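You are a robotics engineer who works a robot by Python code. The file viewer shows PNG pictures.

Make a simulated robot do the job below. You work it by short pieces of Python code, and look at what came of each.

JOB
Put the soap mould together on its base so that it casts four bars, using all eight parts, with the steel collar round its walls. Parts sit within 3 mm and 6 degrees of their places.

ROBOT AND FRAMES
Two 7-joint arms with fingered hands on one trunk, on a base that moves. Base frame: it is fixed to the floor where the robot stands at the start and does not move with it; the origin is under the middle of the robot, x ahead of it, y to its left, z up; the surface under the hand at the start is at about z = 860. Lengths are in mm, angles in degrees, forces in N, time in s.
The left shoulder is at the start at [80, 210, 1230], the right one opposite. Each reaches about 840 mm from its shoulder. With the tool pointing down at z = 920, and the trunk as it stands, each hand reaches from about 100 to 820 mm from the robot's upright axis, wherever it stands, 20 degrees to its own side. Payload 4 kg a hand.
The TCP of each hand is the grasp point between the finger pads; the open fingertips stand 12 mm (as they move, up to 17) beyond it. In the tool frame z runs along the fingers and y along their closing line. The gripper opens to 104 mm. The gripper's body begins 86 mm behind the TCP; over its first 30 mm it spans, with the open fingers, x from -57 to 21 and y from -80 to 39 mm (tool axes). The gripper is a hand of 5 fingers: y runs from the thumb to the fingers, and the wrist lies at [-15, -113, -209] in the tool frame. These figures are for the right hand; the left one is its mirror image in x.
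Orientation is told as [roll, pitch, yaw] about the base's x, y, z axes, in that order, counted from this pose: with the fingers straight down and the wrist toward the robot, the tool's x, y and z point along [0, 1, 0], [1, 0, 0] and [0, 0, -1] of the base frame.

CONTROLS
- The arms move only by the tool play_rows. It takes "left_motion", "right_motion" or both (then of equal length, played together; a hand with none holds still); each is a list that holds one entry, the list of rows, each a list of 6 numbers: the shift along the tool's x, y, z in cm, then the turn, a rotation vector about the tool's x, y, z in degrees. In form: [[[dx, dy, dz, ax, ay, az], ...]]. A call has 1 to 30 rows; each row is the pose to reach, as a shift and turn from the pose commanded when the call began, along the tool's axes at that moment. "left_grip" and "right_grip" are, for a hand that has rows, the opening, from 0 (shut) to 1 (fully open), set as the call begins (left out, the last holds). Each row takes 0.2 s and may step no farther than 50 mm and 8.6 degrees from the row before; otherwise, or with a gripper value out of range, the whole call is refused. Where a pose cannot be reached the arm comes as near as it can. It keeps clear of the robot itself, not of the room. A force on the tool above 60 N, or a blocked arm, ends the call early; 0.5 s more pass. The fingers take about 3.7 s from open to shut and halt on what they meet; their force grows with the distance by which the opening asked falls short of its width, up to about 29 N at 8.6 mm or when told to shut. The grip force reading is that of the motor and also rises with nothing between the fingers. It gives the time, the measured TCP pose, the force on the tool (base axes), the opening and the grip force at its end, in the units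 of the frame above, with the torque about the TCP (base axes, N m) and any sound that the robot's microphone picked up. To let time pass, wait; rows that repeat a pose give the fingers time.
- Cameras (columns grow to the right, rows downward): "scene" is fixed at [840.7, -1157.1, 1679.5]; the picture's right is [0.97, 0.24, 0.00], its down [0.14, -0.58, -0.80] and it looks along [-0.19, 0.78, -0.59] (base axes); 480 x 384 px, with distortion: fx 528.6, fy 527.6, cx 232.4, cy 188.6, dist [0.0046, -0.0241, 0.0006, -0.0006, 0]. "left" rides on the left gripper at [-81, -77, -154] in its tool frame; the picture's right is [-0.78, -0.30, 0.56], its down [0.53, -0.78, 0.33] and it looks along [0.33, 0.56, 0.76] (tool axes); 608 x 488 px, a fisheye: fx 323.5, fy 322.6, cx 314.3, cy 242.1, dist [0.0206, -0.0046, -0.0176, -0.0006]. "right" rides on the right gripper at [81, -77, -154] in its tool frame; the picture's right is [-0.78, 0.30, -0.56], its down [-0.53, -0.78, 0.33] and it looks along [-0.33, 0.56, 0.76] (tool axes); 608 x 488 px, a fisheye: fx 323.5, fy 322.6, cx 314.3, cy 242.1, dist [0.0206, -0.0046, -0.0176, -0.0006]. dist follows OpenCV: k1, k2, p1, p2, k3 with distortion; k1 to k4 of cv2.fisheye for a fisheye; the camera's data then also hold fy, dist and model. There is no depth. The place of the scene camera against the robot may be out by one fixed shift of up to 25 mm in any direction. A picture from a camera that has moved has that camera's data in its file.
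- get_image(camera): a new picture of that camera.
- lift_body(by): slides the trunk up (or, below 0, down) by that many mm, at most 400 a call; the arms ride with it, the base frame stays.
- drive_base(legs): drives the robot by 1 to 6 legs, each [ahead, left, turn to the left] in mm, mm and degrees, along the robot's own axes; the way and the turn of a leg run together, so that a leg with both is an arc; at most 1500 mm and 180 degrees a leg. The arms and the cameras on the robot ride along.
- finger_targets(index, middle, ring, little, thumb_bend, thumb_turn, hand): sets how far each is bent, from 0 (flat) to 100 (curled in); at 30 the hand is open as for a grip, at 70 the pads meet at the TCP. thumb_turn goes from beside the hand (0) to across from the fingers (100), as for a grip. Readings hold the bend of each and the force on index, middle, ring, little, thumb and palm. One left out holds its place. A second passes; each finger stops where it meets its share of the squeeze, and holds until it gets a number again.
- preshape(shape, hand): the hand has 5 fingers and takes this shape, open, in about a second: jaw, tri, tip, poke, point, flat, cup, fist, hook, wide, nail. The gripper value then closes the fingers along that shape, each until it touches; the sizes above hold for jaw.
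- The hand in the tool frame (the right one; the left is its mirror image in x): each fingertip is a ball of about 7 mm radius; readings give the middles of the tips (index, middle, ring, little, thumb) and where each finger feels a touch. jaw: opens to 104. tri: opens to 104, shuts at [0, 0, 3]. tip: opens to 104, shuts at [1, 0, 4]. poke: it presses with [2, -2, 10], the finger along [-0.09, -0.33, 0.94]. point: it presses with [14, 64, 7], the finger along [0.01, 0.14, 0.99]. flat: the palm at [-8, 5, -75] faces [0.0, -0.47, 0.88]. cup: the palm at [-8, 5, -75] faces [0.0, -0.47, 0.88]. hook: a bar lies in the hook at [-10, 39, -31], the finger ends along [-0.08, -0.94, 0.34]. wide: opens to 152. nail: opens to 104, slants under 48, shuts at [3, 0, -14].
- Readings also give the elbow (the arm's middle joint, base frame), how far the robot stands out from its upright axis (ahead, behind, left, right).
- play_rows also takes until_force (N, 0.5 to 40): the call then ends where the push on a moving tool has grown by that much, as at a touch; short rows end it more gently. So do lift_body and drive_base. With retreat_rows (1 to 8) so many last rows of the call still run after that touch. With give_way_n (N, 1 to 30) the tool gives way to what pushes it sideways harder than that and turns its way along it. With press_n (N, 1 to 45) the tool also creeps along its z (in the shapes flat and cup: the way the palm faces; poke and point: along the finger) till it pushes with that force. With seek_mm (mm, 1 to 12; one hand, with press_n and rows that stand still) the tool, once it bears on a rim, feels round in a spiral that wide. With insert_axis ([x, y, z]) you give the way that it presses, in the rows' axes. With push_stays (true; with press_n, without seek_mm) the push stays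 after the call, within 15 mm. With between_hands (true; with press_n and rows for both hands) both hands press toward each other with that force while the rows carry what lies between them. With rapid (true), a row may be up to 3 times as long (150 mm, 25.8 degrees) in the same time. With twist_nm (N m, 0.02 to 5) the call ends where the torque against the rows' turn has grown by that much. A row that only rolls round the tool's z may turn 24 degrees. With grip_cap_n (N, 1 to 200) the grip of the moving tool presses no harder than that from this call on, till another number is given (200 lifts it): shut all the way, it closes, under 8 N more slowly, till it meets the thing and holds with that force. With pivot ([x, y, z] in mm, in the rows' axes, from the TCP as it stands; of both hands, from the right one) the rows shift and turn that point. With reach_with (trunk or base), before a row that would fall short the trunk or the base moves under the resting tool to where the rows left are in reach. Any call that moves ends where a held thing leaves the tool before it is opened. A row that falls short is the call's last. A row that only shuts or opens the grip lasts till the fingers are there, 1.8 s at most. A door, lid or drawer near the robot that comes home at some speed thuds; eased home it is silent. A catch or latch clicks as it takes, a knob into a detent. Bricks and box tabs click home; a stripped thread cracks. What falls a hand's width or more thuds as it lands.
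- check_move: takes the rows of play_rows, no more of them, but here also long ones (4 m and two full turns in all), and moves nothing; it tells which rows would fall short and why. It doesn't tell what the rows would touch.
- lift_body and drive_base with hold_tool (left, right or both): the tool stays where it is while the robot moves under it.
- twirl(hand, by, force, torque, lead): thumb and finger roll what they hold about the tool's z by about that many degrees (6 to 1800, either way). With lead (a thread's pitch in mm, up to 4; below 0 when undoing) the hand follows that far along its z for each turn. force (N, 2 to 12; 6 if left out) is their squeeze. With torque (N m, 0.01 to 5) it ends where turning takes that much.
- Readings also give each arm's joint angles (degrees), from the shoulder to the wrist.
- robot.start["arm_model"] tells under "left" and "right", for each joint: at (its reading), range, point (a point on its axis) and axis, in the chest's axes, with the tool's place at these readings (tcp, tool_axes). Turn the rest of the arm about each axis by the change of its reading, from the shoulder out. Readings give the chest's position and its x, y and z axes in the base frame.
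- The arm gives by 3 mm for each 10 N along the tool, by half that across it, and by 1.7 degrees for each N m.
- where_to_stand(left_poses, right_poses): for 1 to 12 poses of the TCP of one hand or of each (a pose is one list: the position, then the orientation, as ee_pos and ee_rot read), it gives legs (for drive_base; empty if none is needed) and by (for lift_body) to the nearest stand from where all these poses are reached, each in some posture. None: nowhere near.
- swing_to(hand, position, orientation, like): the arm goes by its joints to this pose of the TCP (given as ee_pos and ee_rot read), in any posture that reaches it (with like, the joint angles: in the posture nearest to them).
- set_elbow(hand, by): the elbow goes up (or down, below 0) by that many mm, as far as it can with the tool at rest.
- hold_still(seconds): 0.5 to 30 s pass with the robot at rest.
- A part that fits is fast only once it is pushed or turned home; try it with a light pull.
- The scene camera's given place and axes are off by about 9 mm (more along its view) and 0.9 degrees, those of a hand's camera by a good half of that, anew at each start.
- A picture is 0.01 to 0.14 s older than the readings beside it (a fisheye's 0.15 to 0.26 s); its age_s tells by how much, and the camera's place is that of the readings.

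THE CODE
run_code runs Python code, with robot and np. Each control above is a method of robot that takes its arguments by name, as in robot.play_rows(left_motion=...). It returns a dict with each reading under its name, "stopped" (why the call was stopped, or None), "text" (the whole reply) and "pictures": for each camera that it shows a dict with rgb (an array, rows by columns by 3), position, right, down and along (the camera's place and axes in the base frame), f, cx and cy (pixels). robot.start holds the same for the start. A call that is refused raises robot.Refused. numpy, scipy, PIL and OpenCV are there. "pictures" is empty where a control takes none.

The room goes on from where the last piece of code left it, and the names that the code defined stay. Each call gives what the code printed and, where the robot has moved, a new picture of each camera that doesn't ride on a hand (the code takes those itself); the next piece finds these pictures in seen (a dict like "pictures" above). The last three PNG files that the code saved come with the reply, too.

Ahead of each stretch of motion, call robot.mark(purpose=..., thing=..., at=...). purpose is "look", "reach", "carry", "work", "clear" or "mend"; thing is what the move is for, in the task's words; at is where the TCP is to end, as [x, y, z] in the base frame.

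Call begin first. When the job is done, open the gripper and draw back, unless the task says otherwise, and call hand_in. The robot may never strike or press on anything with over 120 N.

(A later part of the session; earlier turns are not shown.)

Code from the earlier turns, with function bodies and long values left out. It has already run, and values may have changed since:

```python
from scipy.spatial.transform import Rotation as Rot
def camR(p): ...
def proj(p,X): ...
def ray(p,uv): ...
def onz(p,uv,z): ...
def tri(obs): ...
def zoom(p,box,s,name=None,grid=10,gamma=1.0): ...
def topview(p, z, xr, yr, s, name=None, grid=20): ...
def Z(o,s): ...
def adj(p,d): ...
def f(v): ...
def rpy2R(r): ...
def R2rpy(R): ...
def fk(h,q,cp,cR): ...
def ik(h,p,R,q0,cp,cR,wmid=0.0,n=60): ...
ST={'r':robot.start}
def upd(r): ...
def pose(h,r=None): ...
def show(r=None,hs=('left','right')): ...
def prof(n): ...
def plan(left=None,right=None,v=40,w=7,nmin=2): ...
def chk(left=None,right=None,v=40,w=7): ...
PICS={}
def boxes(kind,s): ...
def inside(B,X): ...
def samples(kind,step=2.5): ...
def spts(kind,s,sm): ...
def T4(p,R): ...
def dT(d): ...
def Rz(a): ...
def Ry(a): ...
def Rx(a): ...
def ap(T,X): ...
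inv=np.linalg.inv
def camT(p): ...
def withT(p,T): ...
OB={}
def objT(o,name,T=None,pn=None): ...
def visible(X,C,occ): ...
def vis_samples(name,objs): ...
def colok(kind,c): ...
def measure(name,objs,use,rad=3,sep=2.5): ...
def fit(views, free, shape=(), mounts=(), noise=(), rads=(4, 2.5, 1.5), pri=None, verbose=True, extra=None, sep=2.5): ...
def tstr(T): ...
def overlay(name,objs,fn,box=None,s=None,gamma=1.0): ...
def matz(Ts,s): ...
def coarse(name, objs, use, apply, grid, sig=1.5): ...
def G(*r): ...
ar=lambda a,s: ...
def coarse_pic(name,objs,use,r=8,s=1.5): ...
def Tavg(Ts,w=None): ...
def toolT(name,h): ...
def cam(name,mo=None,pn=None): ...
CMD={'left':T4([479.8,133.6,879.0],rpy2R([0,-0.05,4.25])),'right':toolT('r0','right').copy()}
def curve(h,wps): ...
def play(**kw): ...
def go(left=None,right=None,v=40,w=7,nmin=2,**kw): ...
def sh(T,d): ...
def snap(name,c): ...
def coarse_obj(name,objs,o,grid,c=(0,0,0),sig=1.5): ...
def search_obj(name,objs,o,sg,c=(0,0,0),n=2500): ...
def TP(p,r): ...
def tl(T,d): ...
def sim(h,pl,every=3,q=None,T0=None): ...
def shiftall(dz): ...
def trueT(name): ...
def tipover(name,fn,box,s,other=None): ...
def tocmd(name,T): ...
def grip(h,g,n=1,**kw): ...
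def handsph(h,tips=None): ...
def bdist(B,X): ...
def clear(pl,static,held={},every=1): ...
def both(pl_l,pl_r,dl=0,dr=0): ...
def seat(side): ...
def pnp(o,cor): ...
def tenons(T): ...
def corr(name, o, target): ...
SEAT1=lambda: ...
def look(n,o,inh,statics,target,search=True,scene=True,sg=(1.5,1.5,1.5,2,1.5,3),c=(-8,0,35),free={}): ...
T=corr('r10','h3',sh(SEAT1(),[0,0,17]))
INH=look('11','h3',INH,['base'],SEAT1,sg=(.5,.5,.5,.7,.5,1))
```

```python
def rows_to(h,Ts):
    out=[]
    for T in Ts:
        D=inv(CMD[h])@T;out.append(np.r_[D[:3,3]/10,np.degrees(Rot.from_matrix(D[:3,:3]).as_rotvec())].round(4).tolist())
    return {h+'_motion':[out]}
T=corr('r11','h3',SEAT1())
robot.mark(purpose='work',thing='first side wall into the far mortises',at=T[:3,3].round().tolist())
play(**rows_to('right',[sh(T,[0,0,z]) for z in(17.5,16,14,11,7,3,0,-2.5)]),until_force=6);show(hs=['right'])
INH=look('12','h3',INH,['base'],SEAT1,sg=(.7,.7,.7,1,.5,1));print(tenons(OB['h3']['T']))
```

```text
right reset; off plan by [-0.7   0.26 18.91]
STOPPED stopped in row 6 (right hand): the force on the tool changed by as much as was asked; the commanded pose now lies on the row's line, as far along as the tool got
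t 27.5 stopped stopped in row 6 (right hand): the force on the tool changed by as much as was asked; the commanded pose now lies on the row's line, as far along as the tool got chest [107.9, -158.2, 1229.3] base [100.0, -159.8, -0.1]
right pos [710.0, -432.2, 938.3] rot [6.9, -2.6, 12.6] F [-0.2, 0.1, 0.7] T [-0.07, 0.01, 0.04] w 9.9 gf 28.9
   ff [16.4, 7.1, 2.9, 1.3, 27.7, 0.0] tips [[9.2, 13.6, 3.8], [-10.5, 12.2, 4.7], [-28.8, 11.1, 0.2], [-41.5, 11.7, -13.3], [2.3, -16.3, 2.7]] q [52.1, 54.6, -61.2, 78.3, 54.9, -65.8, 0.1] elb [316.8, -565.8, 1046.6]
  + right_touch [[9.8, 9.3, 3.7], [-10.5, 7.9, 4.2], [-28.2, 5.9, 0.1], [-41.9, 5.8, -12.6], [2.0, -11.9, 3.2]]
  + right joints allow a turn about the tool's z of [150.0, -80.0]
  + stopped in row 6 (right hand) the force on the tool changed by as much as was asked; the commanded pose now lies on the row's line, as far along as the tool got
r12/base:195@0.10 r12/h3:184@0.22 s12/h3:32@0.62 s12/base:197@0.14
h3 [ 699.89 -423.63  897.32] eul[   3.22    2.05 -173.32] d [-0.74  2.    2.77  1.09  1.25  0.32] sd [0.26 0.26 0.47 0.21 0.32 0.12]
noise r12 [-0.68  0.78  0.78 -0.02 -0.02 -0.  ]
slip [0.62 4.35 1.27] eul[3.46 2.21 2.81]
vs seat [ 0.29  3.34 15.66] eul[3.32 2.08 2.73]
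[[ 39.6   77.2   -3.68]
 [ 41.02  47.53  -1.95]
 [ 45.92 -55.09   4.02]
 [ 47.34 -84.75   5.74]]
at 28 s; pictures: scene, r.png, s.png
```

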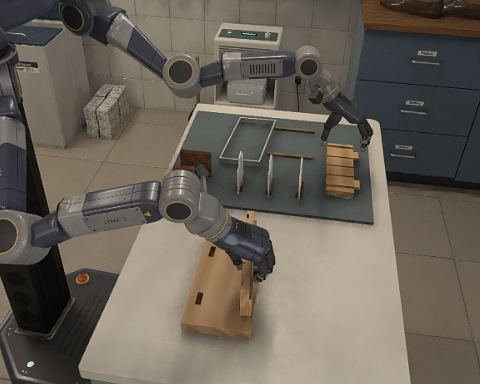

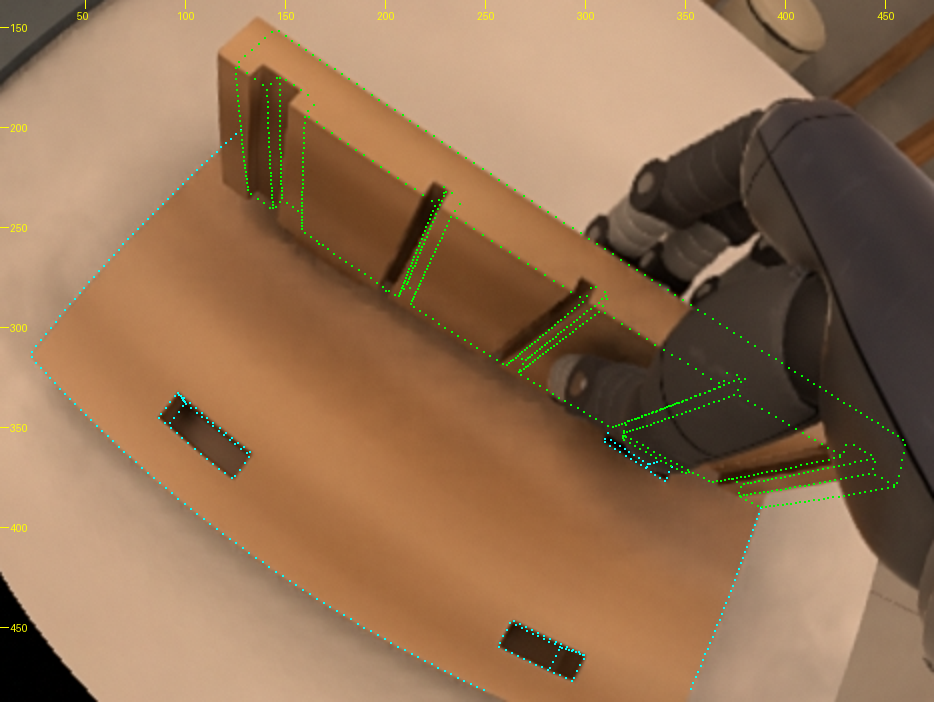

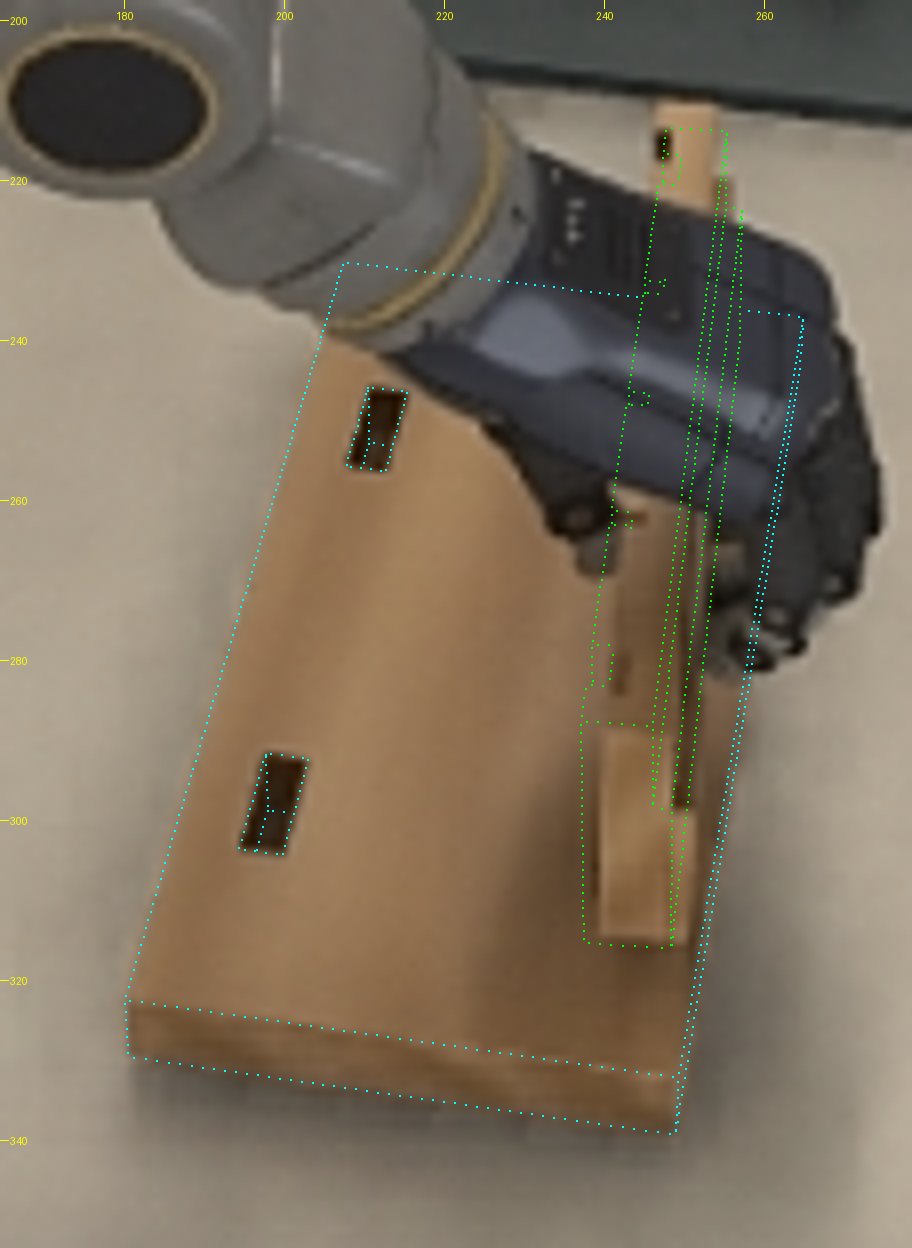

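```python
def search_obj(name,objs,o,sg,c=(0,0,0),n=1500,seeds=3):
    T0=OB[o]['T'].copy();best=None
    for sd in range(seeds):
        OB[o]['T']=T0.copy();rng=np.random.default_rng(sd)
        for f_,s_ in((1,3),(.6,2.5),(.4,2),(.25,1.5),(.1,1.)):
            out=coarse_obj(name,objs,o,np.vstack([np.zeros(6),rng.normal(size=(n,6))*np.array(sg)*f_]),c,s_)
        if best is None or out[1]>best[0]:best=(out[1],OB[o]['T'].copy())
    OB[o]['T']=best[1];return best[0]
OB['h3']['T']=SEAT1()@dT([-1,-1,15,0,0,5])
print(search_obj('r12',['base','h3'],'h3',(1,1,.5,.5,1,1),(-8,0,35),800))
fit({'r12':['base','h3'],'s12':['h3','base']},{'h3':[5]*6},noise=['r12'],rads=(3,2,1.5))
print('vs seat',tstr(inv(SEAT1())@OB['h3']['T']));print(tenons(OB['h3']['T']))
overlay('r12',['base','h3'],'r.png');overlay('s12',['base','h3'],'s.png');print(ST['r']['text'])
```

```text
11.68207475407351
r12/base:196@0.10 r12/h3:398@0.13 s12/h3:112@0.36 s12/base:198@0.14
h3 [ 697.76 -416.29  896.5 ] eul[   0.17    0.62 -171.32] d [ 0.2   0.02  0.22  0.14 -0.24  0.02] sd [0.15 0.18 0.27 0.14 0.18 0.07]
noise r12 [-0.64  0.83  0.77  0.   -0.03 -0.01]
vs seat [ 1.92 -4.13 14.82] eul[0.27 0.64 4.73]
[[ 34.72  85.68  -0.43]
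 [ 37.17  56.02  -0.29]
 [ 45.66 -46.53   0.2 ]
 [ 48.12 -76.18   0.34]]
time: 27.5
left_ee_pos: [860.4, 41.8, 947.2]
left_ee_rot: [-0.2, 0.0, 3.5]
left_wrist_force: [0.6, 0.2, -0.3]
left_torque: [0.01, 0.0, 0.04]
left_gripper_width: 80.4
left_finger_force: 0.1
left_shape: jaw
left_bend: [38.0, 38.0, 38.0, 38.0, 40.0, 98.0]
left_finger forces: [0.0, 0.0, 0.0, 0.0, 0.0, 0.1]
left_fingertips: [[-6.6, 48.5, 4.6], [11.0, 49.2, 4.0], [27.0, 49.0, 0.2], [42.3, 49.9, -15.2], [0.4, -49.4, 3.6]]
left_joint angles: [-11.6, 70.6, 43.7, 32.9, -35.5, -58.3, -8.5]
left_elbow: [454.1, -17.4, 1113.6]
right_ee_pos: [710.0, -432.2, 938.3]
right_ee_rot: [6.9, -2.6, 12.6]
right_wrist_force: [-0.2, 0.1, 0.7]
right_torque: [-0.07, 0.01, 0.04]
right_gripper_width: 9.9
right_finger_force: 28.9
right_shape: jaw
right_bend: [64.0, 66.0, 67.0, 70.0, 63.0, 100.0]
right_finger forces: [16.4, 7.1, 2.9, 1.3, 27.7, 0.0]
right_fingertips: [[9.2, 13.6, 3.8], [-10.5, 12.2, 4.7], [-28.8, 11.1, 0.2], [-41.5, 11.7, -13.3], [2.3, -16.3, 2.7]]
right_touch: [[9.8, 9.3, 3.7], [-10.5, 7.9, 4.2], [-28.2, 5.9, 0.1], [-41.9, 5.8, -12.6], [2.0, -11.9, 3.2]]
right_joint angles: [52.1, 54.6, -61.2, 78.3, 54.9, -65.8, 0.1]
right_elbow: [316.8, -565.8, 1046.6]
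right joints allow a turn about the tool's z of: [150.0, -80.0]
trunk travel left (down, up): [-605.0, 235.0]
robot x, y, heading: [100.0, -159.8, -0.1]
stands out: [832.0, 270.0, 285.0, 480.0]
chest position: [107.9, -158.2, 1229.3]
chest axes: [[1.0, 0.0034, -0.0034], [-0.0034, 1.0, 0.0008], [0.0034, -0.0008, 1.0]]
stopped in row 6 (right hand): the force on the tool changed by as much as was asked; the commanded pose now lies on the row's line, as far along as the tool got
at 28 s; pictures: r.png, s.png
```

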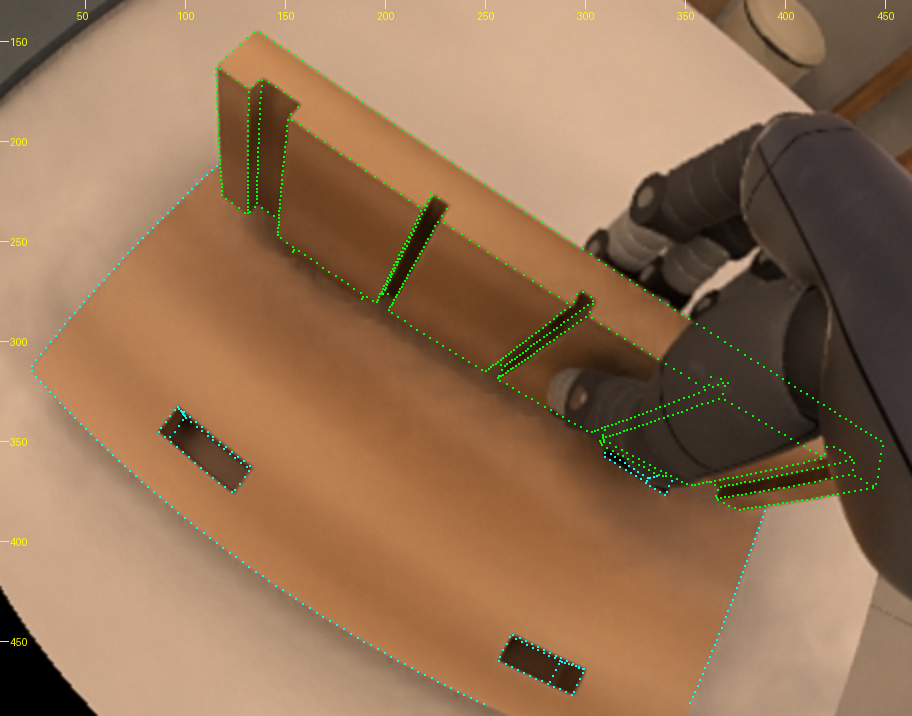

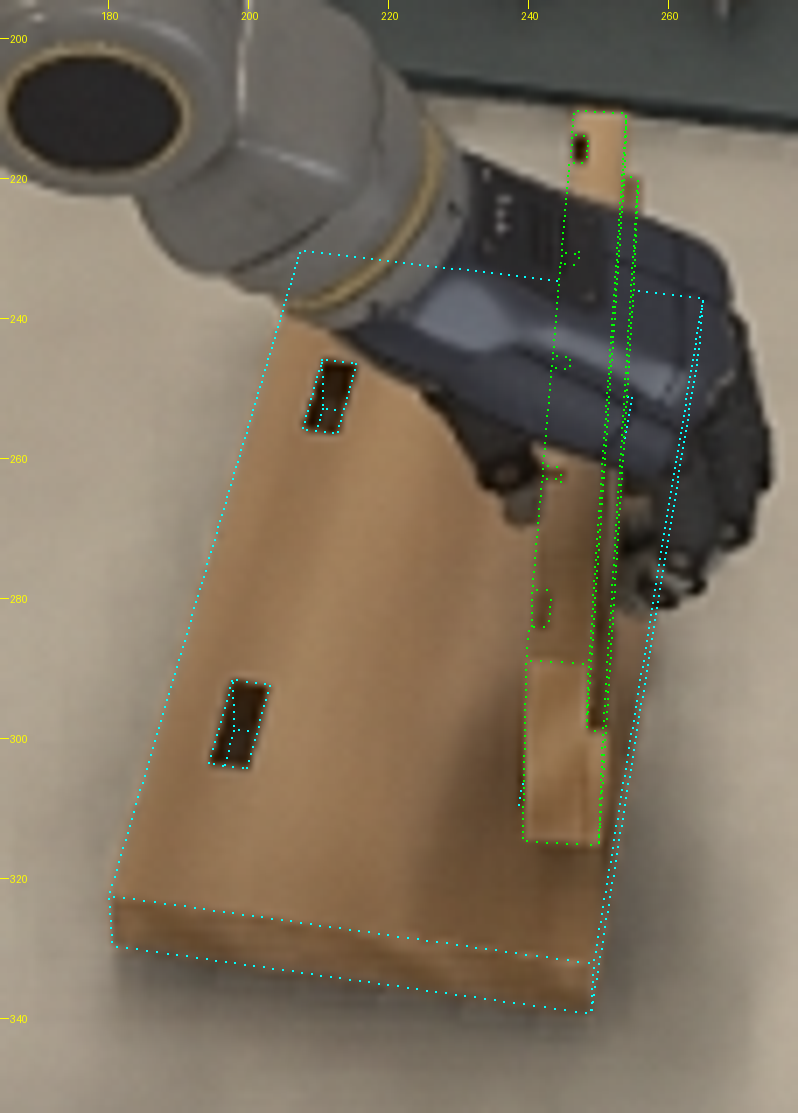

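```python
def go(left=None,right=None,v=40,w=7,nmin=2,settle=0,**kw):
    pl=plan(left,right,v,w,nmin)
    for k in pl:pl[k][0]+=[pl[k][0][-1]]*settle
    return play(**pl,**kw)
INH=inv(trueT('r12'))@OB['h3']['T']
T=corr('r12','h3',sh(SEAT1(),[0,0,19]))
robot.mark(purpose='mend',thing='first side wall into the far mortises',at=T[:3,3].round().tolist())
play(**rows_to('right',[sh(CMD['right'],[0,0,3]),sh(Tavg([CMD['right'],T]),[0,0,2]),T,T,T]),right_grip=0,grip_cap_n=14);show(hs=['right'])
INH=look('13','h3',INH,['base'],SEAT1,sg=(1,2,1,1.5,1,2.5));print(tenons(OB['h3']['T']))
```

```text
right off plan by [-0.28  0.06 -1.86]
t 28.8 stopped None chest [108.2, -158.3, 1229.4] base [100.0, -159.8, -0.1]
right pos [711.0, -437.3, 940.4] rot [7.0, -2.0, 7.9] F [0.2, -0.1, 0.1] T [-0.02, -0.03, -0.01] w 11.9 gf 14.2
   ff [7.8, 2.9, 2.2, 0.8, 13.7, 0.0] tips [[6.4, 14.0, 3.7], [-11.0, 13.7, 4.4], [-27.7, 10.4, 0.9], [-41.9, 10.5, -11.4], [0.0, -18.0, 2.3]] q [52.0, 54.5, -61.1, 79.4, 51.1, -66.6, 6.0] elb [316.8, -565.8, 1046.6]
  + left_mean force [0.01, -0.03, 0.07]
  + right_mean force [-0.03, -0.2, -0.36]
  + right_touch [[7.5, 9.4, 4.0], [-10.6, 8.0, 4.1], [-28.2, 6.0, 1.0], [-41.2, 4.6, -12.2], [-0.5, -12.8, 2.9]]
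  + right joints allow a turn about the tool's z of [140.0, -90.0]
r13/base:203@0.11 r13/h3:401@0.13 s13/h3:67@0.35 s13/base:192@0.13
h3 [ 700.68 -422.88  898.27] eul[   0.2     1.3  -176.14] d [-0.05  0.21  0.1   0.32  0.02  0.05] sd [0.16 0.19 0.27 0.14 0.18 0.08]
noise r13 [-1.4   0.62  0.57 -0.04 -0.07  0.01]
slip [-0.72  1.67 -0.72] eul[ 0.1   1.23 -0.07]
vs seat [-0.55  2.64 16.6 ] eul[ 0.3   1.33 -0.09]
[[ 44.21  78.47   1.41]
 [ 44.16  48.72   1.56]
 [ 44.   -54.19   2.11]
 [ 43.95 -83.94   2.27]]
at 29 s; pictures: scene, r.png, s.png
```

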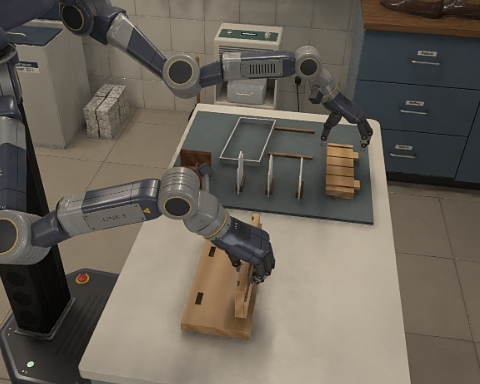

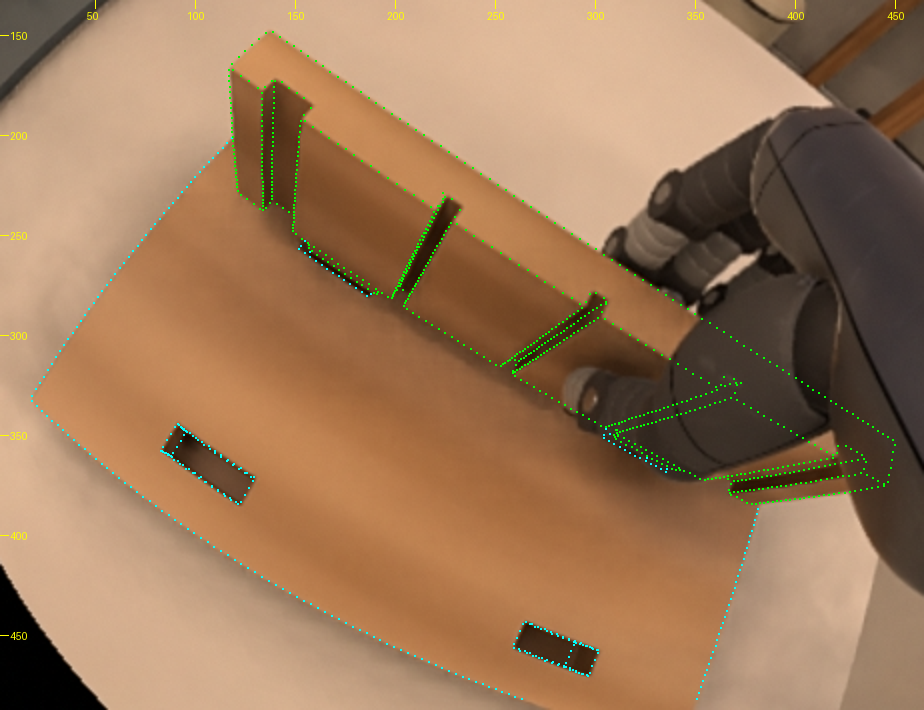

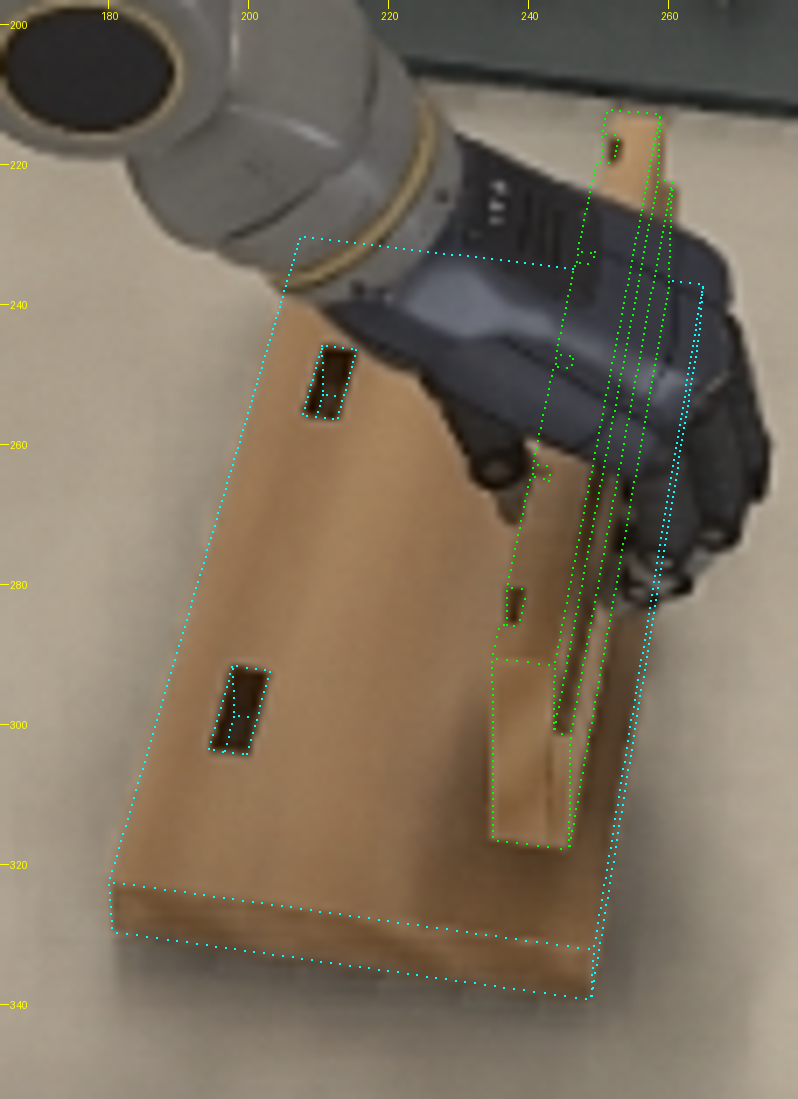

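```python
T=corr('r13','h3',sh(SEAT1(),[0,0,16.5]))
play(**rows_to('right',[T,T,T]));show(hs=['right'])
INH=look('14','h3',INH,['base'],SEAT1,sg=(.5,1,.5,.7,.5,1));print(tenons(OB['h3']['T']))
```

```text
right off plan by [-0.1  -0.17  0.1 ]
t 29.5 stopped None chest [108.2, -158.2, 1229.4] base [100.0, -159.8, -0.1]
right pos [711.3, -435.0, 941.0] rot [7.3, -1.0, 7.9] F [0.9, 0.1, 0.4] T [-0.03, 0.01, 0.0] w 11.4 gf 14.2
   ff [7.5, 2.7, 2.0, 0.7, 12.8, 0.0] tips [[6.3, 13.0, 4.3], [-11.0, 13.7, 4.4], [-27.7, 10.4, 0.9], [-41.9, 10.5, -11.4], [0.0, -18.0, 2.3]] q [51.2, 55.3, -60.9, 78.5, 51.8, -67.5, 6.3] elb [322.6, -566.5, 1050.0]
  + left_mean force [-0.08, -0.12, -0.54]
  + right_mean force [-0.05, 0.44, 0.25]
  + right_touch [[7.3, 9.5, 4.8], [-11.8, 6.7, 4.2], [-27.7, 5.3, 1.4], [-42.6, 4.6, -12.0], [-0.8, -13.0, 2.8]]
  + right joints allow a turn about the tool's z of [140.0, -90.0]
r14/base:233@0.14 r14/h3:425@0.14 s14/h3:49@0.15 s14/base:199@0.13
h3 [ 700.26 -420.84  898.87] eul[   0.56   -0.75 -176.88] d [ 0.13  0.05 -0.47  0.09 -0.33  0.04] sd [0.14 0.18 0.26 0.14 0.16 0.07]
noise r14 [-1.55  0.51  0.8  -0.02 -0.08 -0.06]
slip [ 0.04  0.62 -0.24] eul[ 0.58 -0.94 -0.82]
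vs seat [-0.27  0.58 17.2 ] eul[ 0.66 -0.71 -0.83]
[[ 44.45  80.32   1.2 ]
 [ 44.02  50.57   1.55]
 [ 42.52 -52.32   2.74]
 [ 42.09 -82.06   3.08]]
at 30 s; pictures: scene, r.png, s.png
```

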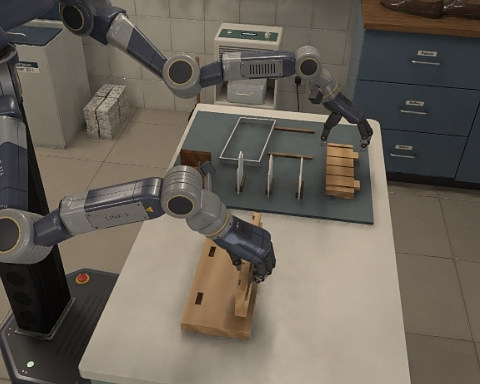

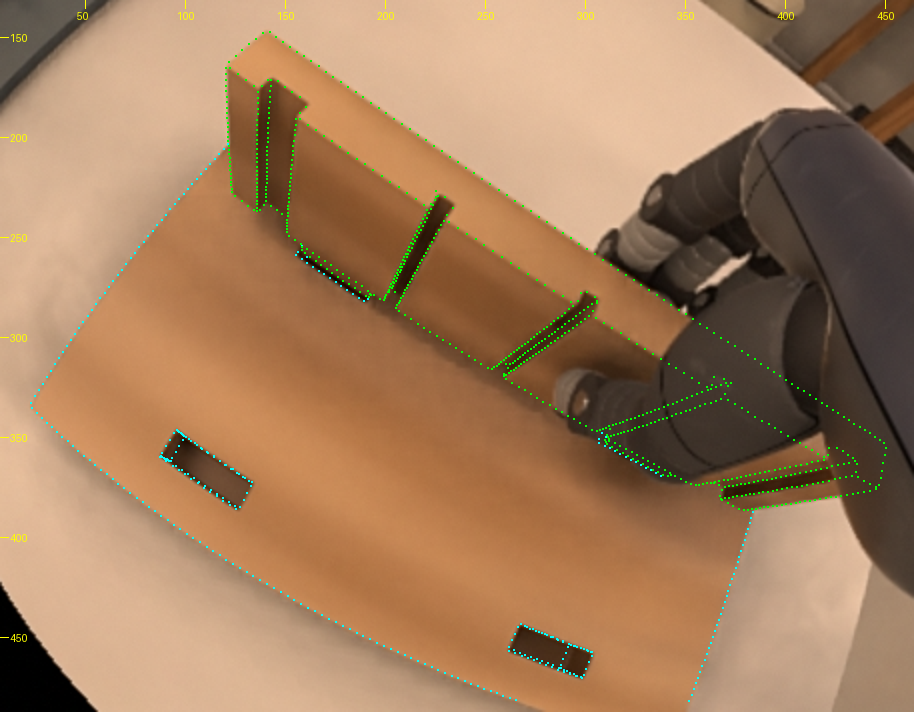

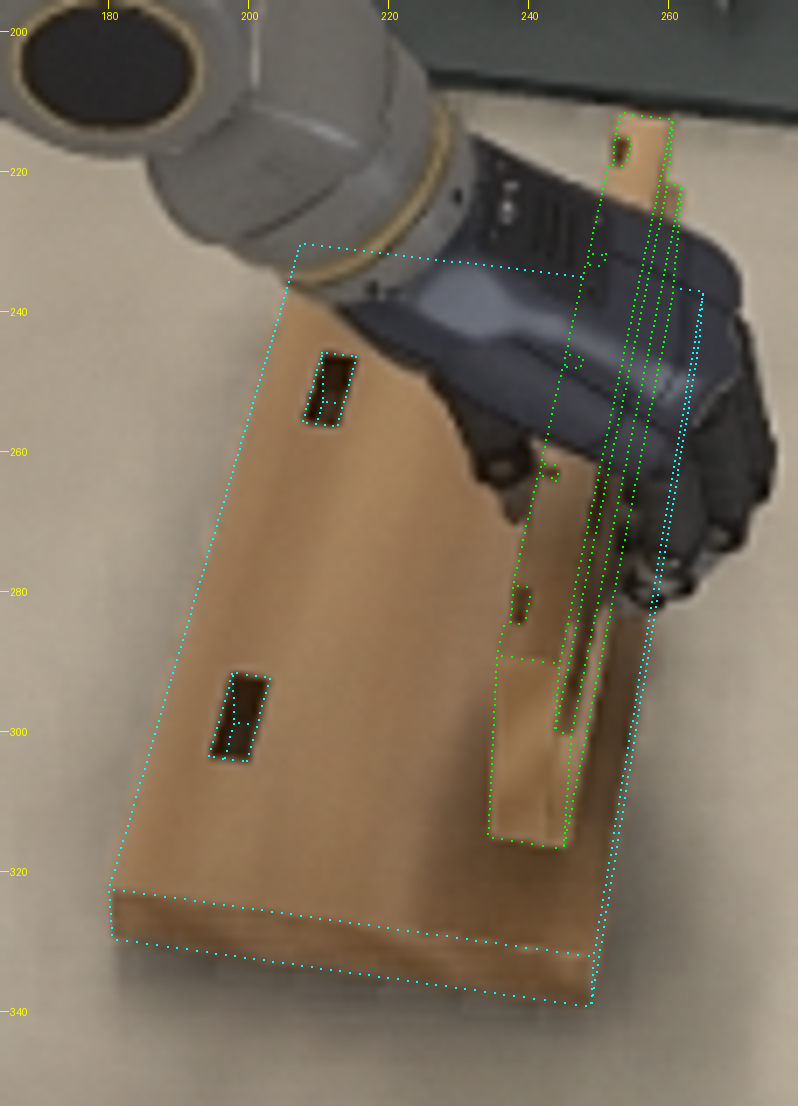

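```python
T=corr('r14','h3',SEAT1()@dT([-.1,-.1,0,.3,-.3,.15]))
robot.mark(purpose='work',thing='first side wall into the far mortises',at=T[:3,3].round().tolist())
play(**rows_to('right',[sh(T,[0,0,z]) for z in(16.5,14.5,12,9,5,1,-2)]),until_force=5);show(hs=['right'])
INH=look('15','h3',INH,['base'],SEAT1,sg=(.7,1,1,1.5,1,1.5));print(tenons(OB['h3']['T']))
```

```text
right off plan by [-0.35 -0.09  1.78]
t 31.2 stopped None chest [107.7, -158.2, 1229.5] base [100.0, -159.8, -0.1]
right pos [710.7, -434.3, 923.5] rot [7.8, -1.3, 8.8] F [0.7, 0.0, 2.3] T [-0.05, 0.02, 0.03] w 11.3 gf 14.2
   ff [8.1, 3.0, 2.2, 0.4, 13.3, 0.0] tips [[6.3, 13.0, 4.3], [-11.0, 13.7, 4.4], [-27.7, 10.4, 0.9], [-43.6, 10.5, -11.9], [0.0, -18.0, 2.3]] q [51.4, 53.1, -61.1, 77.1, 51.9, -65.1, 3.5] elb [315.6, -562.7, 1042.7]
  + right_touch [[7.6, 8.5, 3.4], [-11.1, 7.0, 4.5], [-28.3, 5.9, 1.0], [-43.3, 5.4, -12.6], [-0.3, -12.5, 2.8]]
  + right joints allow a turn about the tool's z of [140.0, -80.0]
r15/base:174@0.10 r15/h3:410@0.12 s15/h3:56@0.14 s15/base:183@0.15
h3 [ 700.41 -419.85  882.17] eul[   0.44    0.19 -175.9 ] d [-0.03  0.04  0.01  0.08  0.04 -0.  ] sd [0.16 0.18 0.28 0.15 0.18 0.08]
noise r15 [-0.64  0.73 -0.8  -0.   -0.01 -0.01]
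slip [-0.18  0.48 -0.46] eul[0.46 0.61 0.07]
vs seat [-0.49 -0.37  0.5 ] eul[0.54 0.22 0.15]
[[ 43.53  81.45 -15.19]
 [ 43.6   51.7  -14.91]
 [ 43.87 -51.21 -13.94]
 [ 43.95 -80.96 -13.65]]
at 31 s; pictures: scene, r.png, s.png
```

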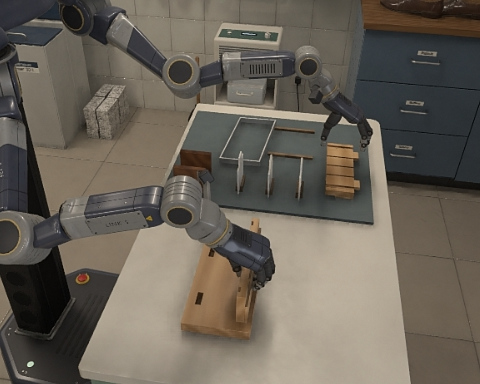

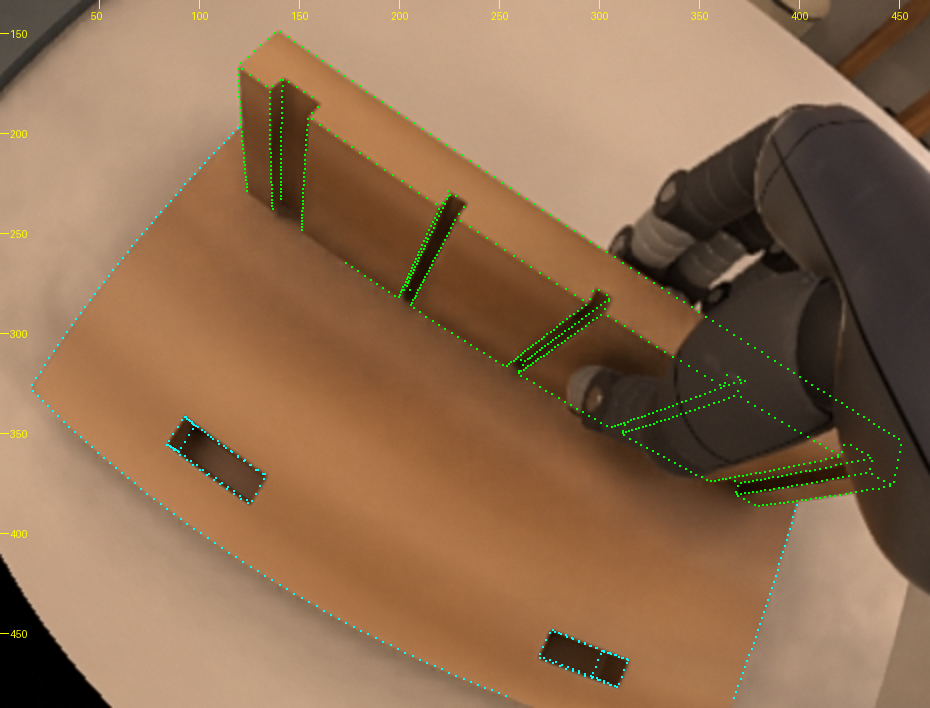

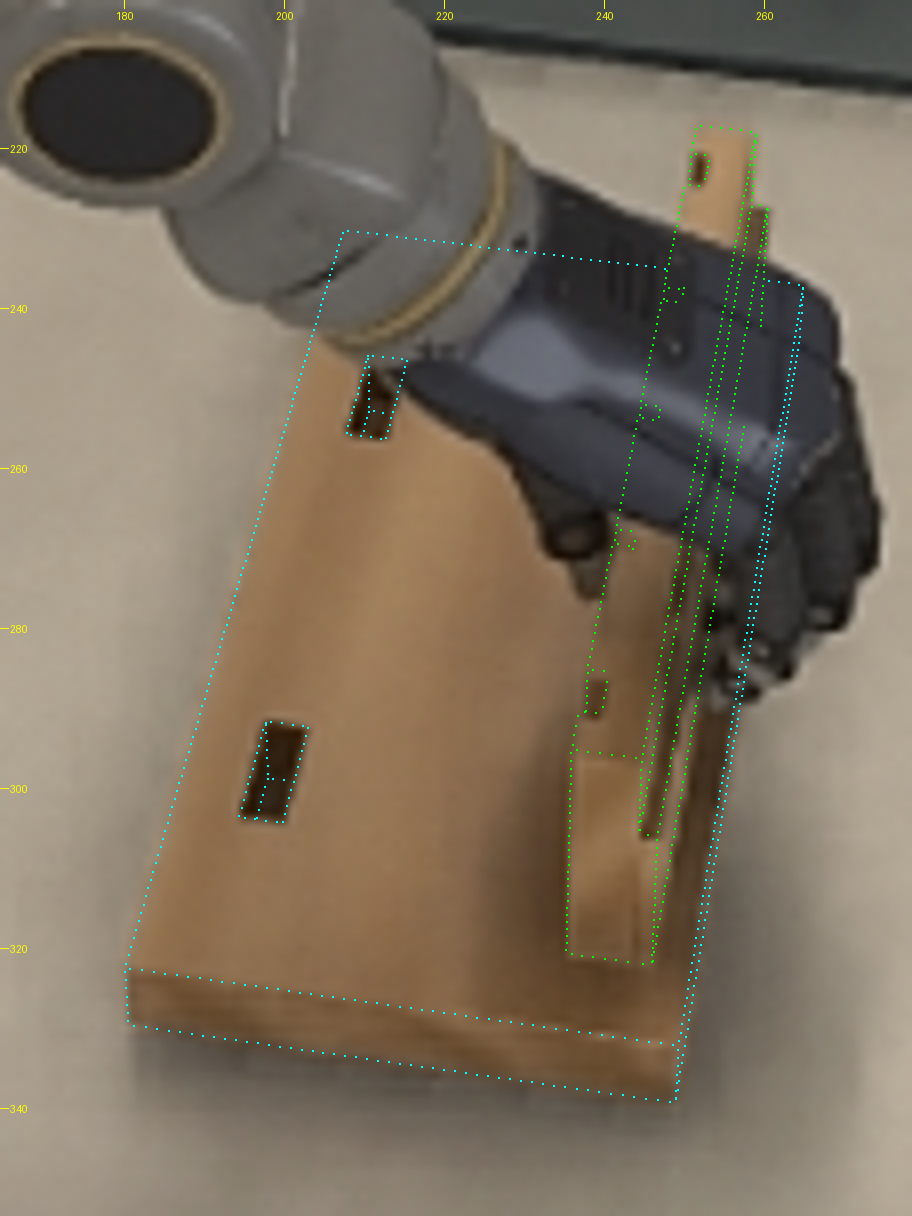

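```python
play(**rows_to('right',[sh(CMD['right'],[0,0,z]) for z in(-1.5,-3)]));show(hs=['right'])
GL2=T4([-6.5,14.5,36.2],np.array([[0,1,0],[0,0,-1],[-1,0,0.]]).T)
TL2=tocmd('l9',OB['w2']['T']@GL2);print(TL2[:3,3])
robot.mark(purpose='clear',thing='first side wall; left hand reaches for the second side wall',at=sh(CMD['right'],[0,0,70])[:3,3].round().tolist())
pl=both(plan(left=[sh(TL2,[0,0,30]),TL2],v=20),rows_to('right',[sh(CMD['right'],[0,0,3]),sh(CMD['right'],[0,0,4])]))
print(robot.check_move(**pl)['text'])
play(**pl,right_grip=42/104,grip_cap_n=200);show()
snap('l16','left');snap('r16','right');snap('s16','scene')
OB['W1']=dict(kind='wall',T=SEAT1())
fit({'r16':['base','W1'],'s16':['base','W1']},{'W1':[2]*6},noise=['r16'],rads=(4,3,2,1.5));print('vs seat',tstr(inv(SEAT1())@OB['W1']['T']))
print(coarse_pic('l16',['w2'],['w2'],5,1));fit({'l16':['w2']},{},noise=['l16']);print(tstr(inv(OB['w2']['T']@GL2)@trueT('l16')))
overlay('l16',['w2'],'l.png');overlay('r16',['base','W1'],'r.png')
```

```text
right off plan by [-0.26 -0.06  3.84]
t 31.9 stopped None chest [105.5, -158.6, 1229.5] base [100.0, -159.8, -0.1]
right pos [710.7, -434.3, 923.0] rot [7.8, -1.6, 8.9] F [-0.5, -0.1, 6.4] T [-0.02, 0.03, 0.0] w 11.5 gf 13.9
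   ff [8.2, 2.8, 2.7, 0.5, 14.4, 0.1] tips [[6.3, 13.0, 4.3], [-11.0, 13.7, 4.4], [-28.2, 10.8, -0.4], [-43.6, 10.5, -11.9], [0.0, -18.0, 2.3]] q [51.3, 53.0, -61.1, 76.9, 51.9, -64.9, 3.3] elb [317.2, -563.4, 1042.1]
  + right_touch [[7.6, 8.4, 3.5], [-11.3, 6.6, 4.7], [-27.6, 5.9, 0.8], [-43.5, 5.4, -12.4], [-1.1, -13.3, 2.6]]
  + right joints allow a turn about the tool's z of [140.0, -80.0]
[858.98  42.27 880.86]
every row is in reach
left fingertips at the last pose, as now bent (base frame): [[908.0, 39.0, 878.0], [907.0, 56.0, 878.0], [906.0, 72.0, 882.0], [905.0, 88.0, 897.0], [809.0, 39.0, 879.0]]
right fingertips at the last pose, as now bent (base frame): [[723.0, -426.0, 920.0], [726.0, -443.0, 917.0], [727.0, -460.0, 919.0], [728.0, -477.0, 929.0], [694.0, -437.0, 919.0]]
left off plan by [ 0.42 -0.67 -0.26]
right off plan by [-0.71 -0.15 -0.33]
t 33.9 stopped None chest [107.0, -158.7, 1228.8] base [100.0, -159.8, -0.1]
left pos [859.4, 41.6, 880.6] rot [-0.3, -0.2, 3.6] F [-0.4, 0.8, -0.3] T [-0.03, -0.01, -0.03] w 80.3 gf 0.1
   ff [0.0, 0.2, 0.1, 0.0, 0.0, 0.1] tips [[-6.6, 48.5, 4.6], [11.0, 49.2, 4.0], [27.0, 49.0, 0.2], [42.3, 49.9, -15.2], [0.4, -49.4, 3.6]] q [-9.4, 66.5, 43.1, 26.0, -34.7, -49.1, -6.4] elb [443.7, -2.8, 1096.0]
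right pos [710.2, -434.4, 923.6] rot [8.0, -1.3, 9.0] F [-0.5, 0.1, 1.2] T [-0.01, -0.02, 0.01] w 43.1 gf 0.0
   ff [0.1, 0.0, 0.0, 0.1, 0.0, 0.0] tips [[6.1, 28.0, 3.7], [-10.6, 28.2, 3.9], [-28.4, 27.5, -0.2], [-42.1, 30.0, -12.5], [-0.2, -28.9, 3.1]] q [51.4, 53.0, -61.0, 77.2, 52.0, -65.4, 3.4] elb [317.2, -563.4, 1042.1]
  + left joints allow a turn about the tool's z of [30.0, -30.0]
  + right joints allow a turn about the tool's z of [140.0, -80.0]
r16/base:174@0.12 r16/W1:368@0.13 s16/base:188@0.15 s16/W1:53@0.18
W1 [ 700.38 -419.88  881.44] eul[   0.05    0.08 -175.94] d [-0.46 -0.33 -0.23  0.15  0.11  0.12] sd [0.2  0.18 0.27 0.15 0.22 0.08]
noise r16 [-1.06  0.66 -0.03 -0.03 -0.04  0.02]
vs seat [-0.46 -0.33 -0.23] eul[0.15 0.11 0.12]
(array([0., 2., 0., 0., 0., 0.]), np.float64(11.751521494195835), np.float64(5.828703991069875))
l16/w2:399@0.12
noise l16 [-0.    2.41  0.58 -0.03 -0.04  0.09]
[-1.13  0.66  1.03] eul[-0.07 -0.2   0.17]
at 34 s; pictures: scene, l.png, r.png
```

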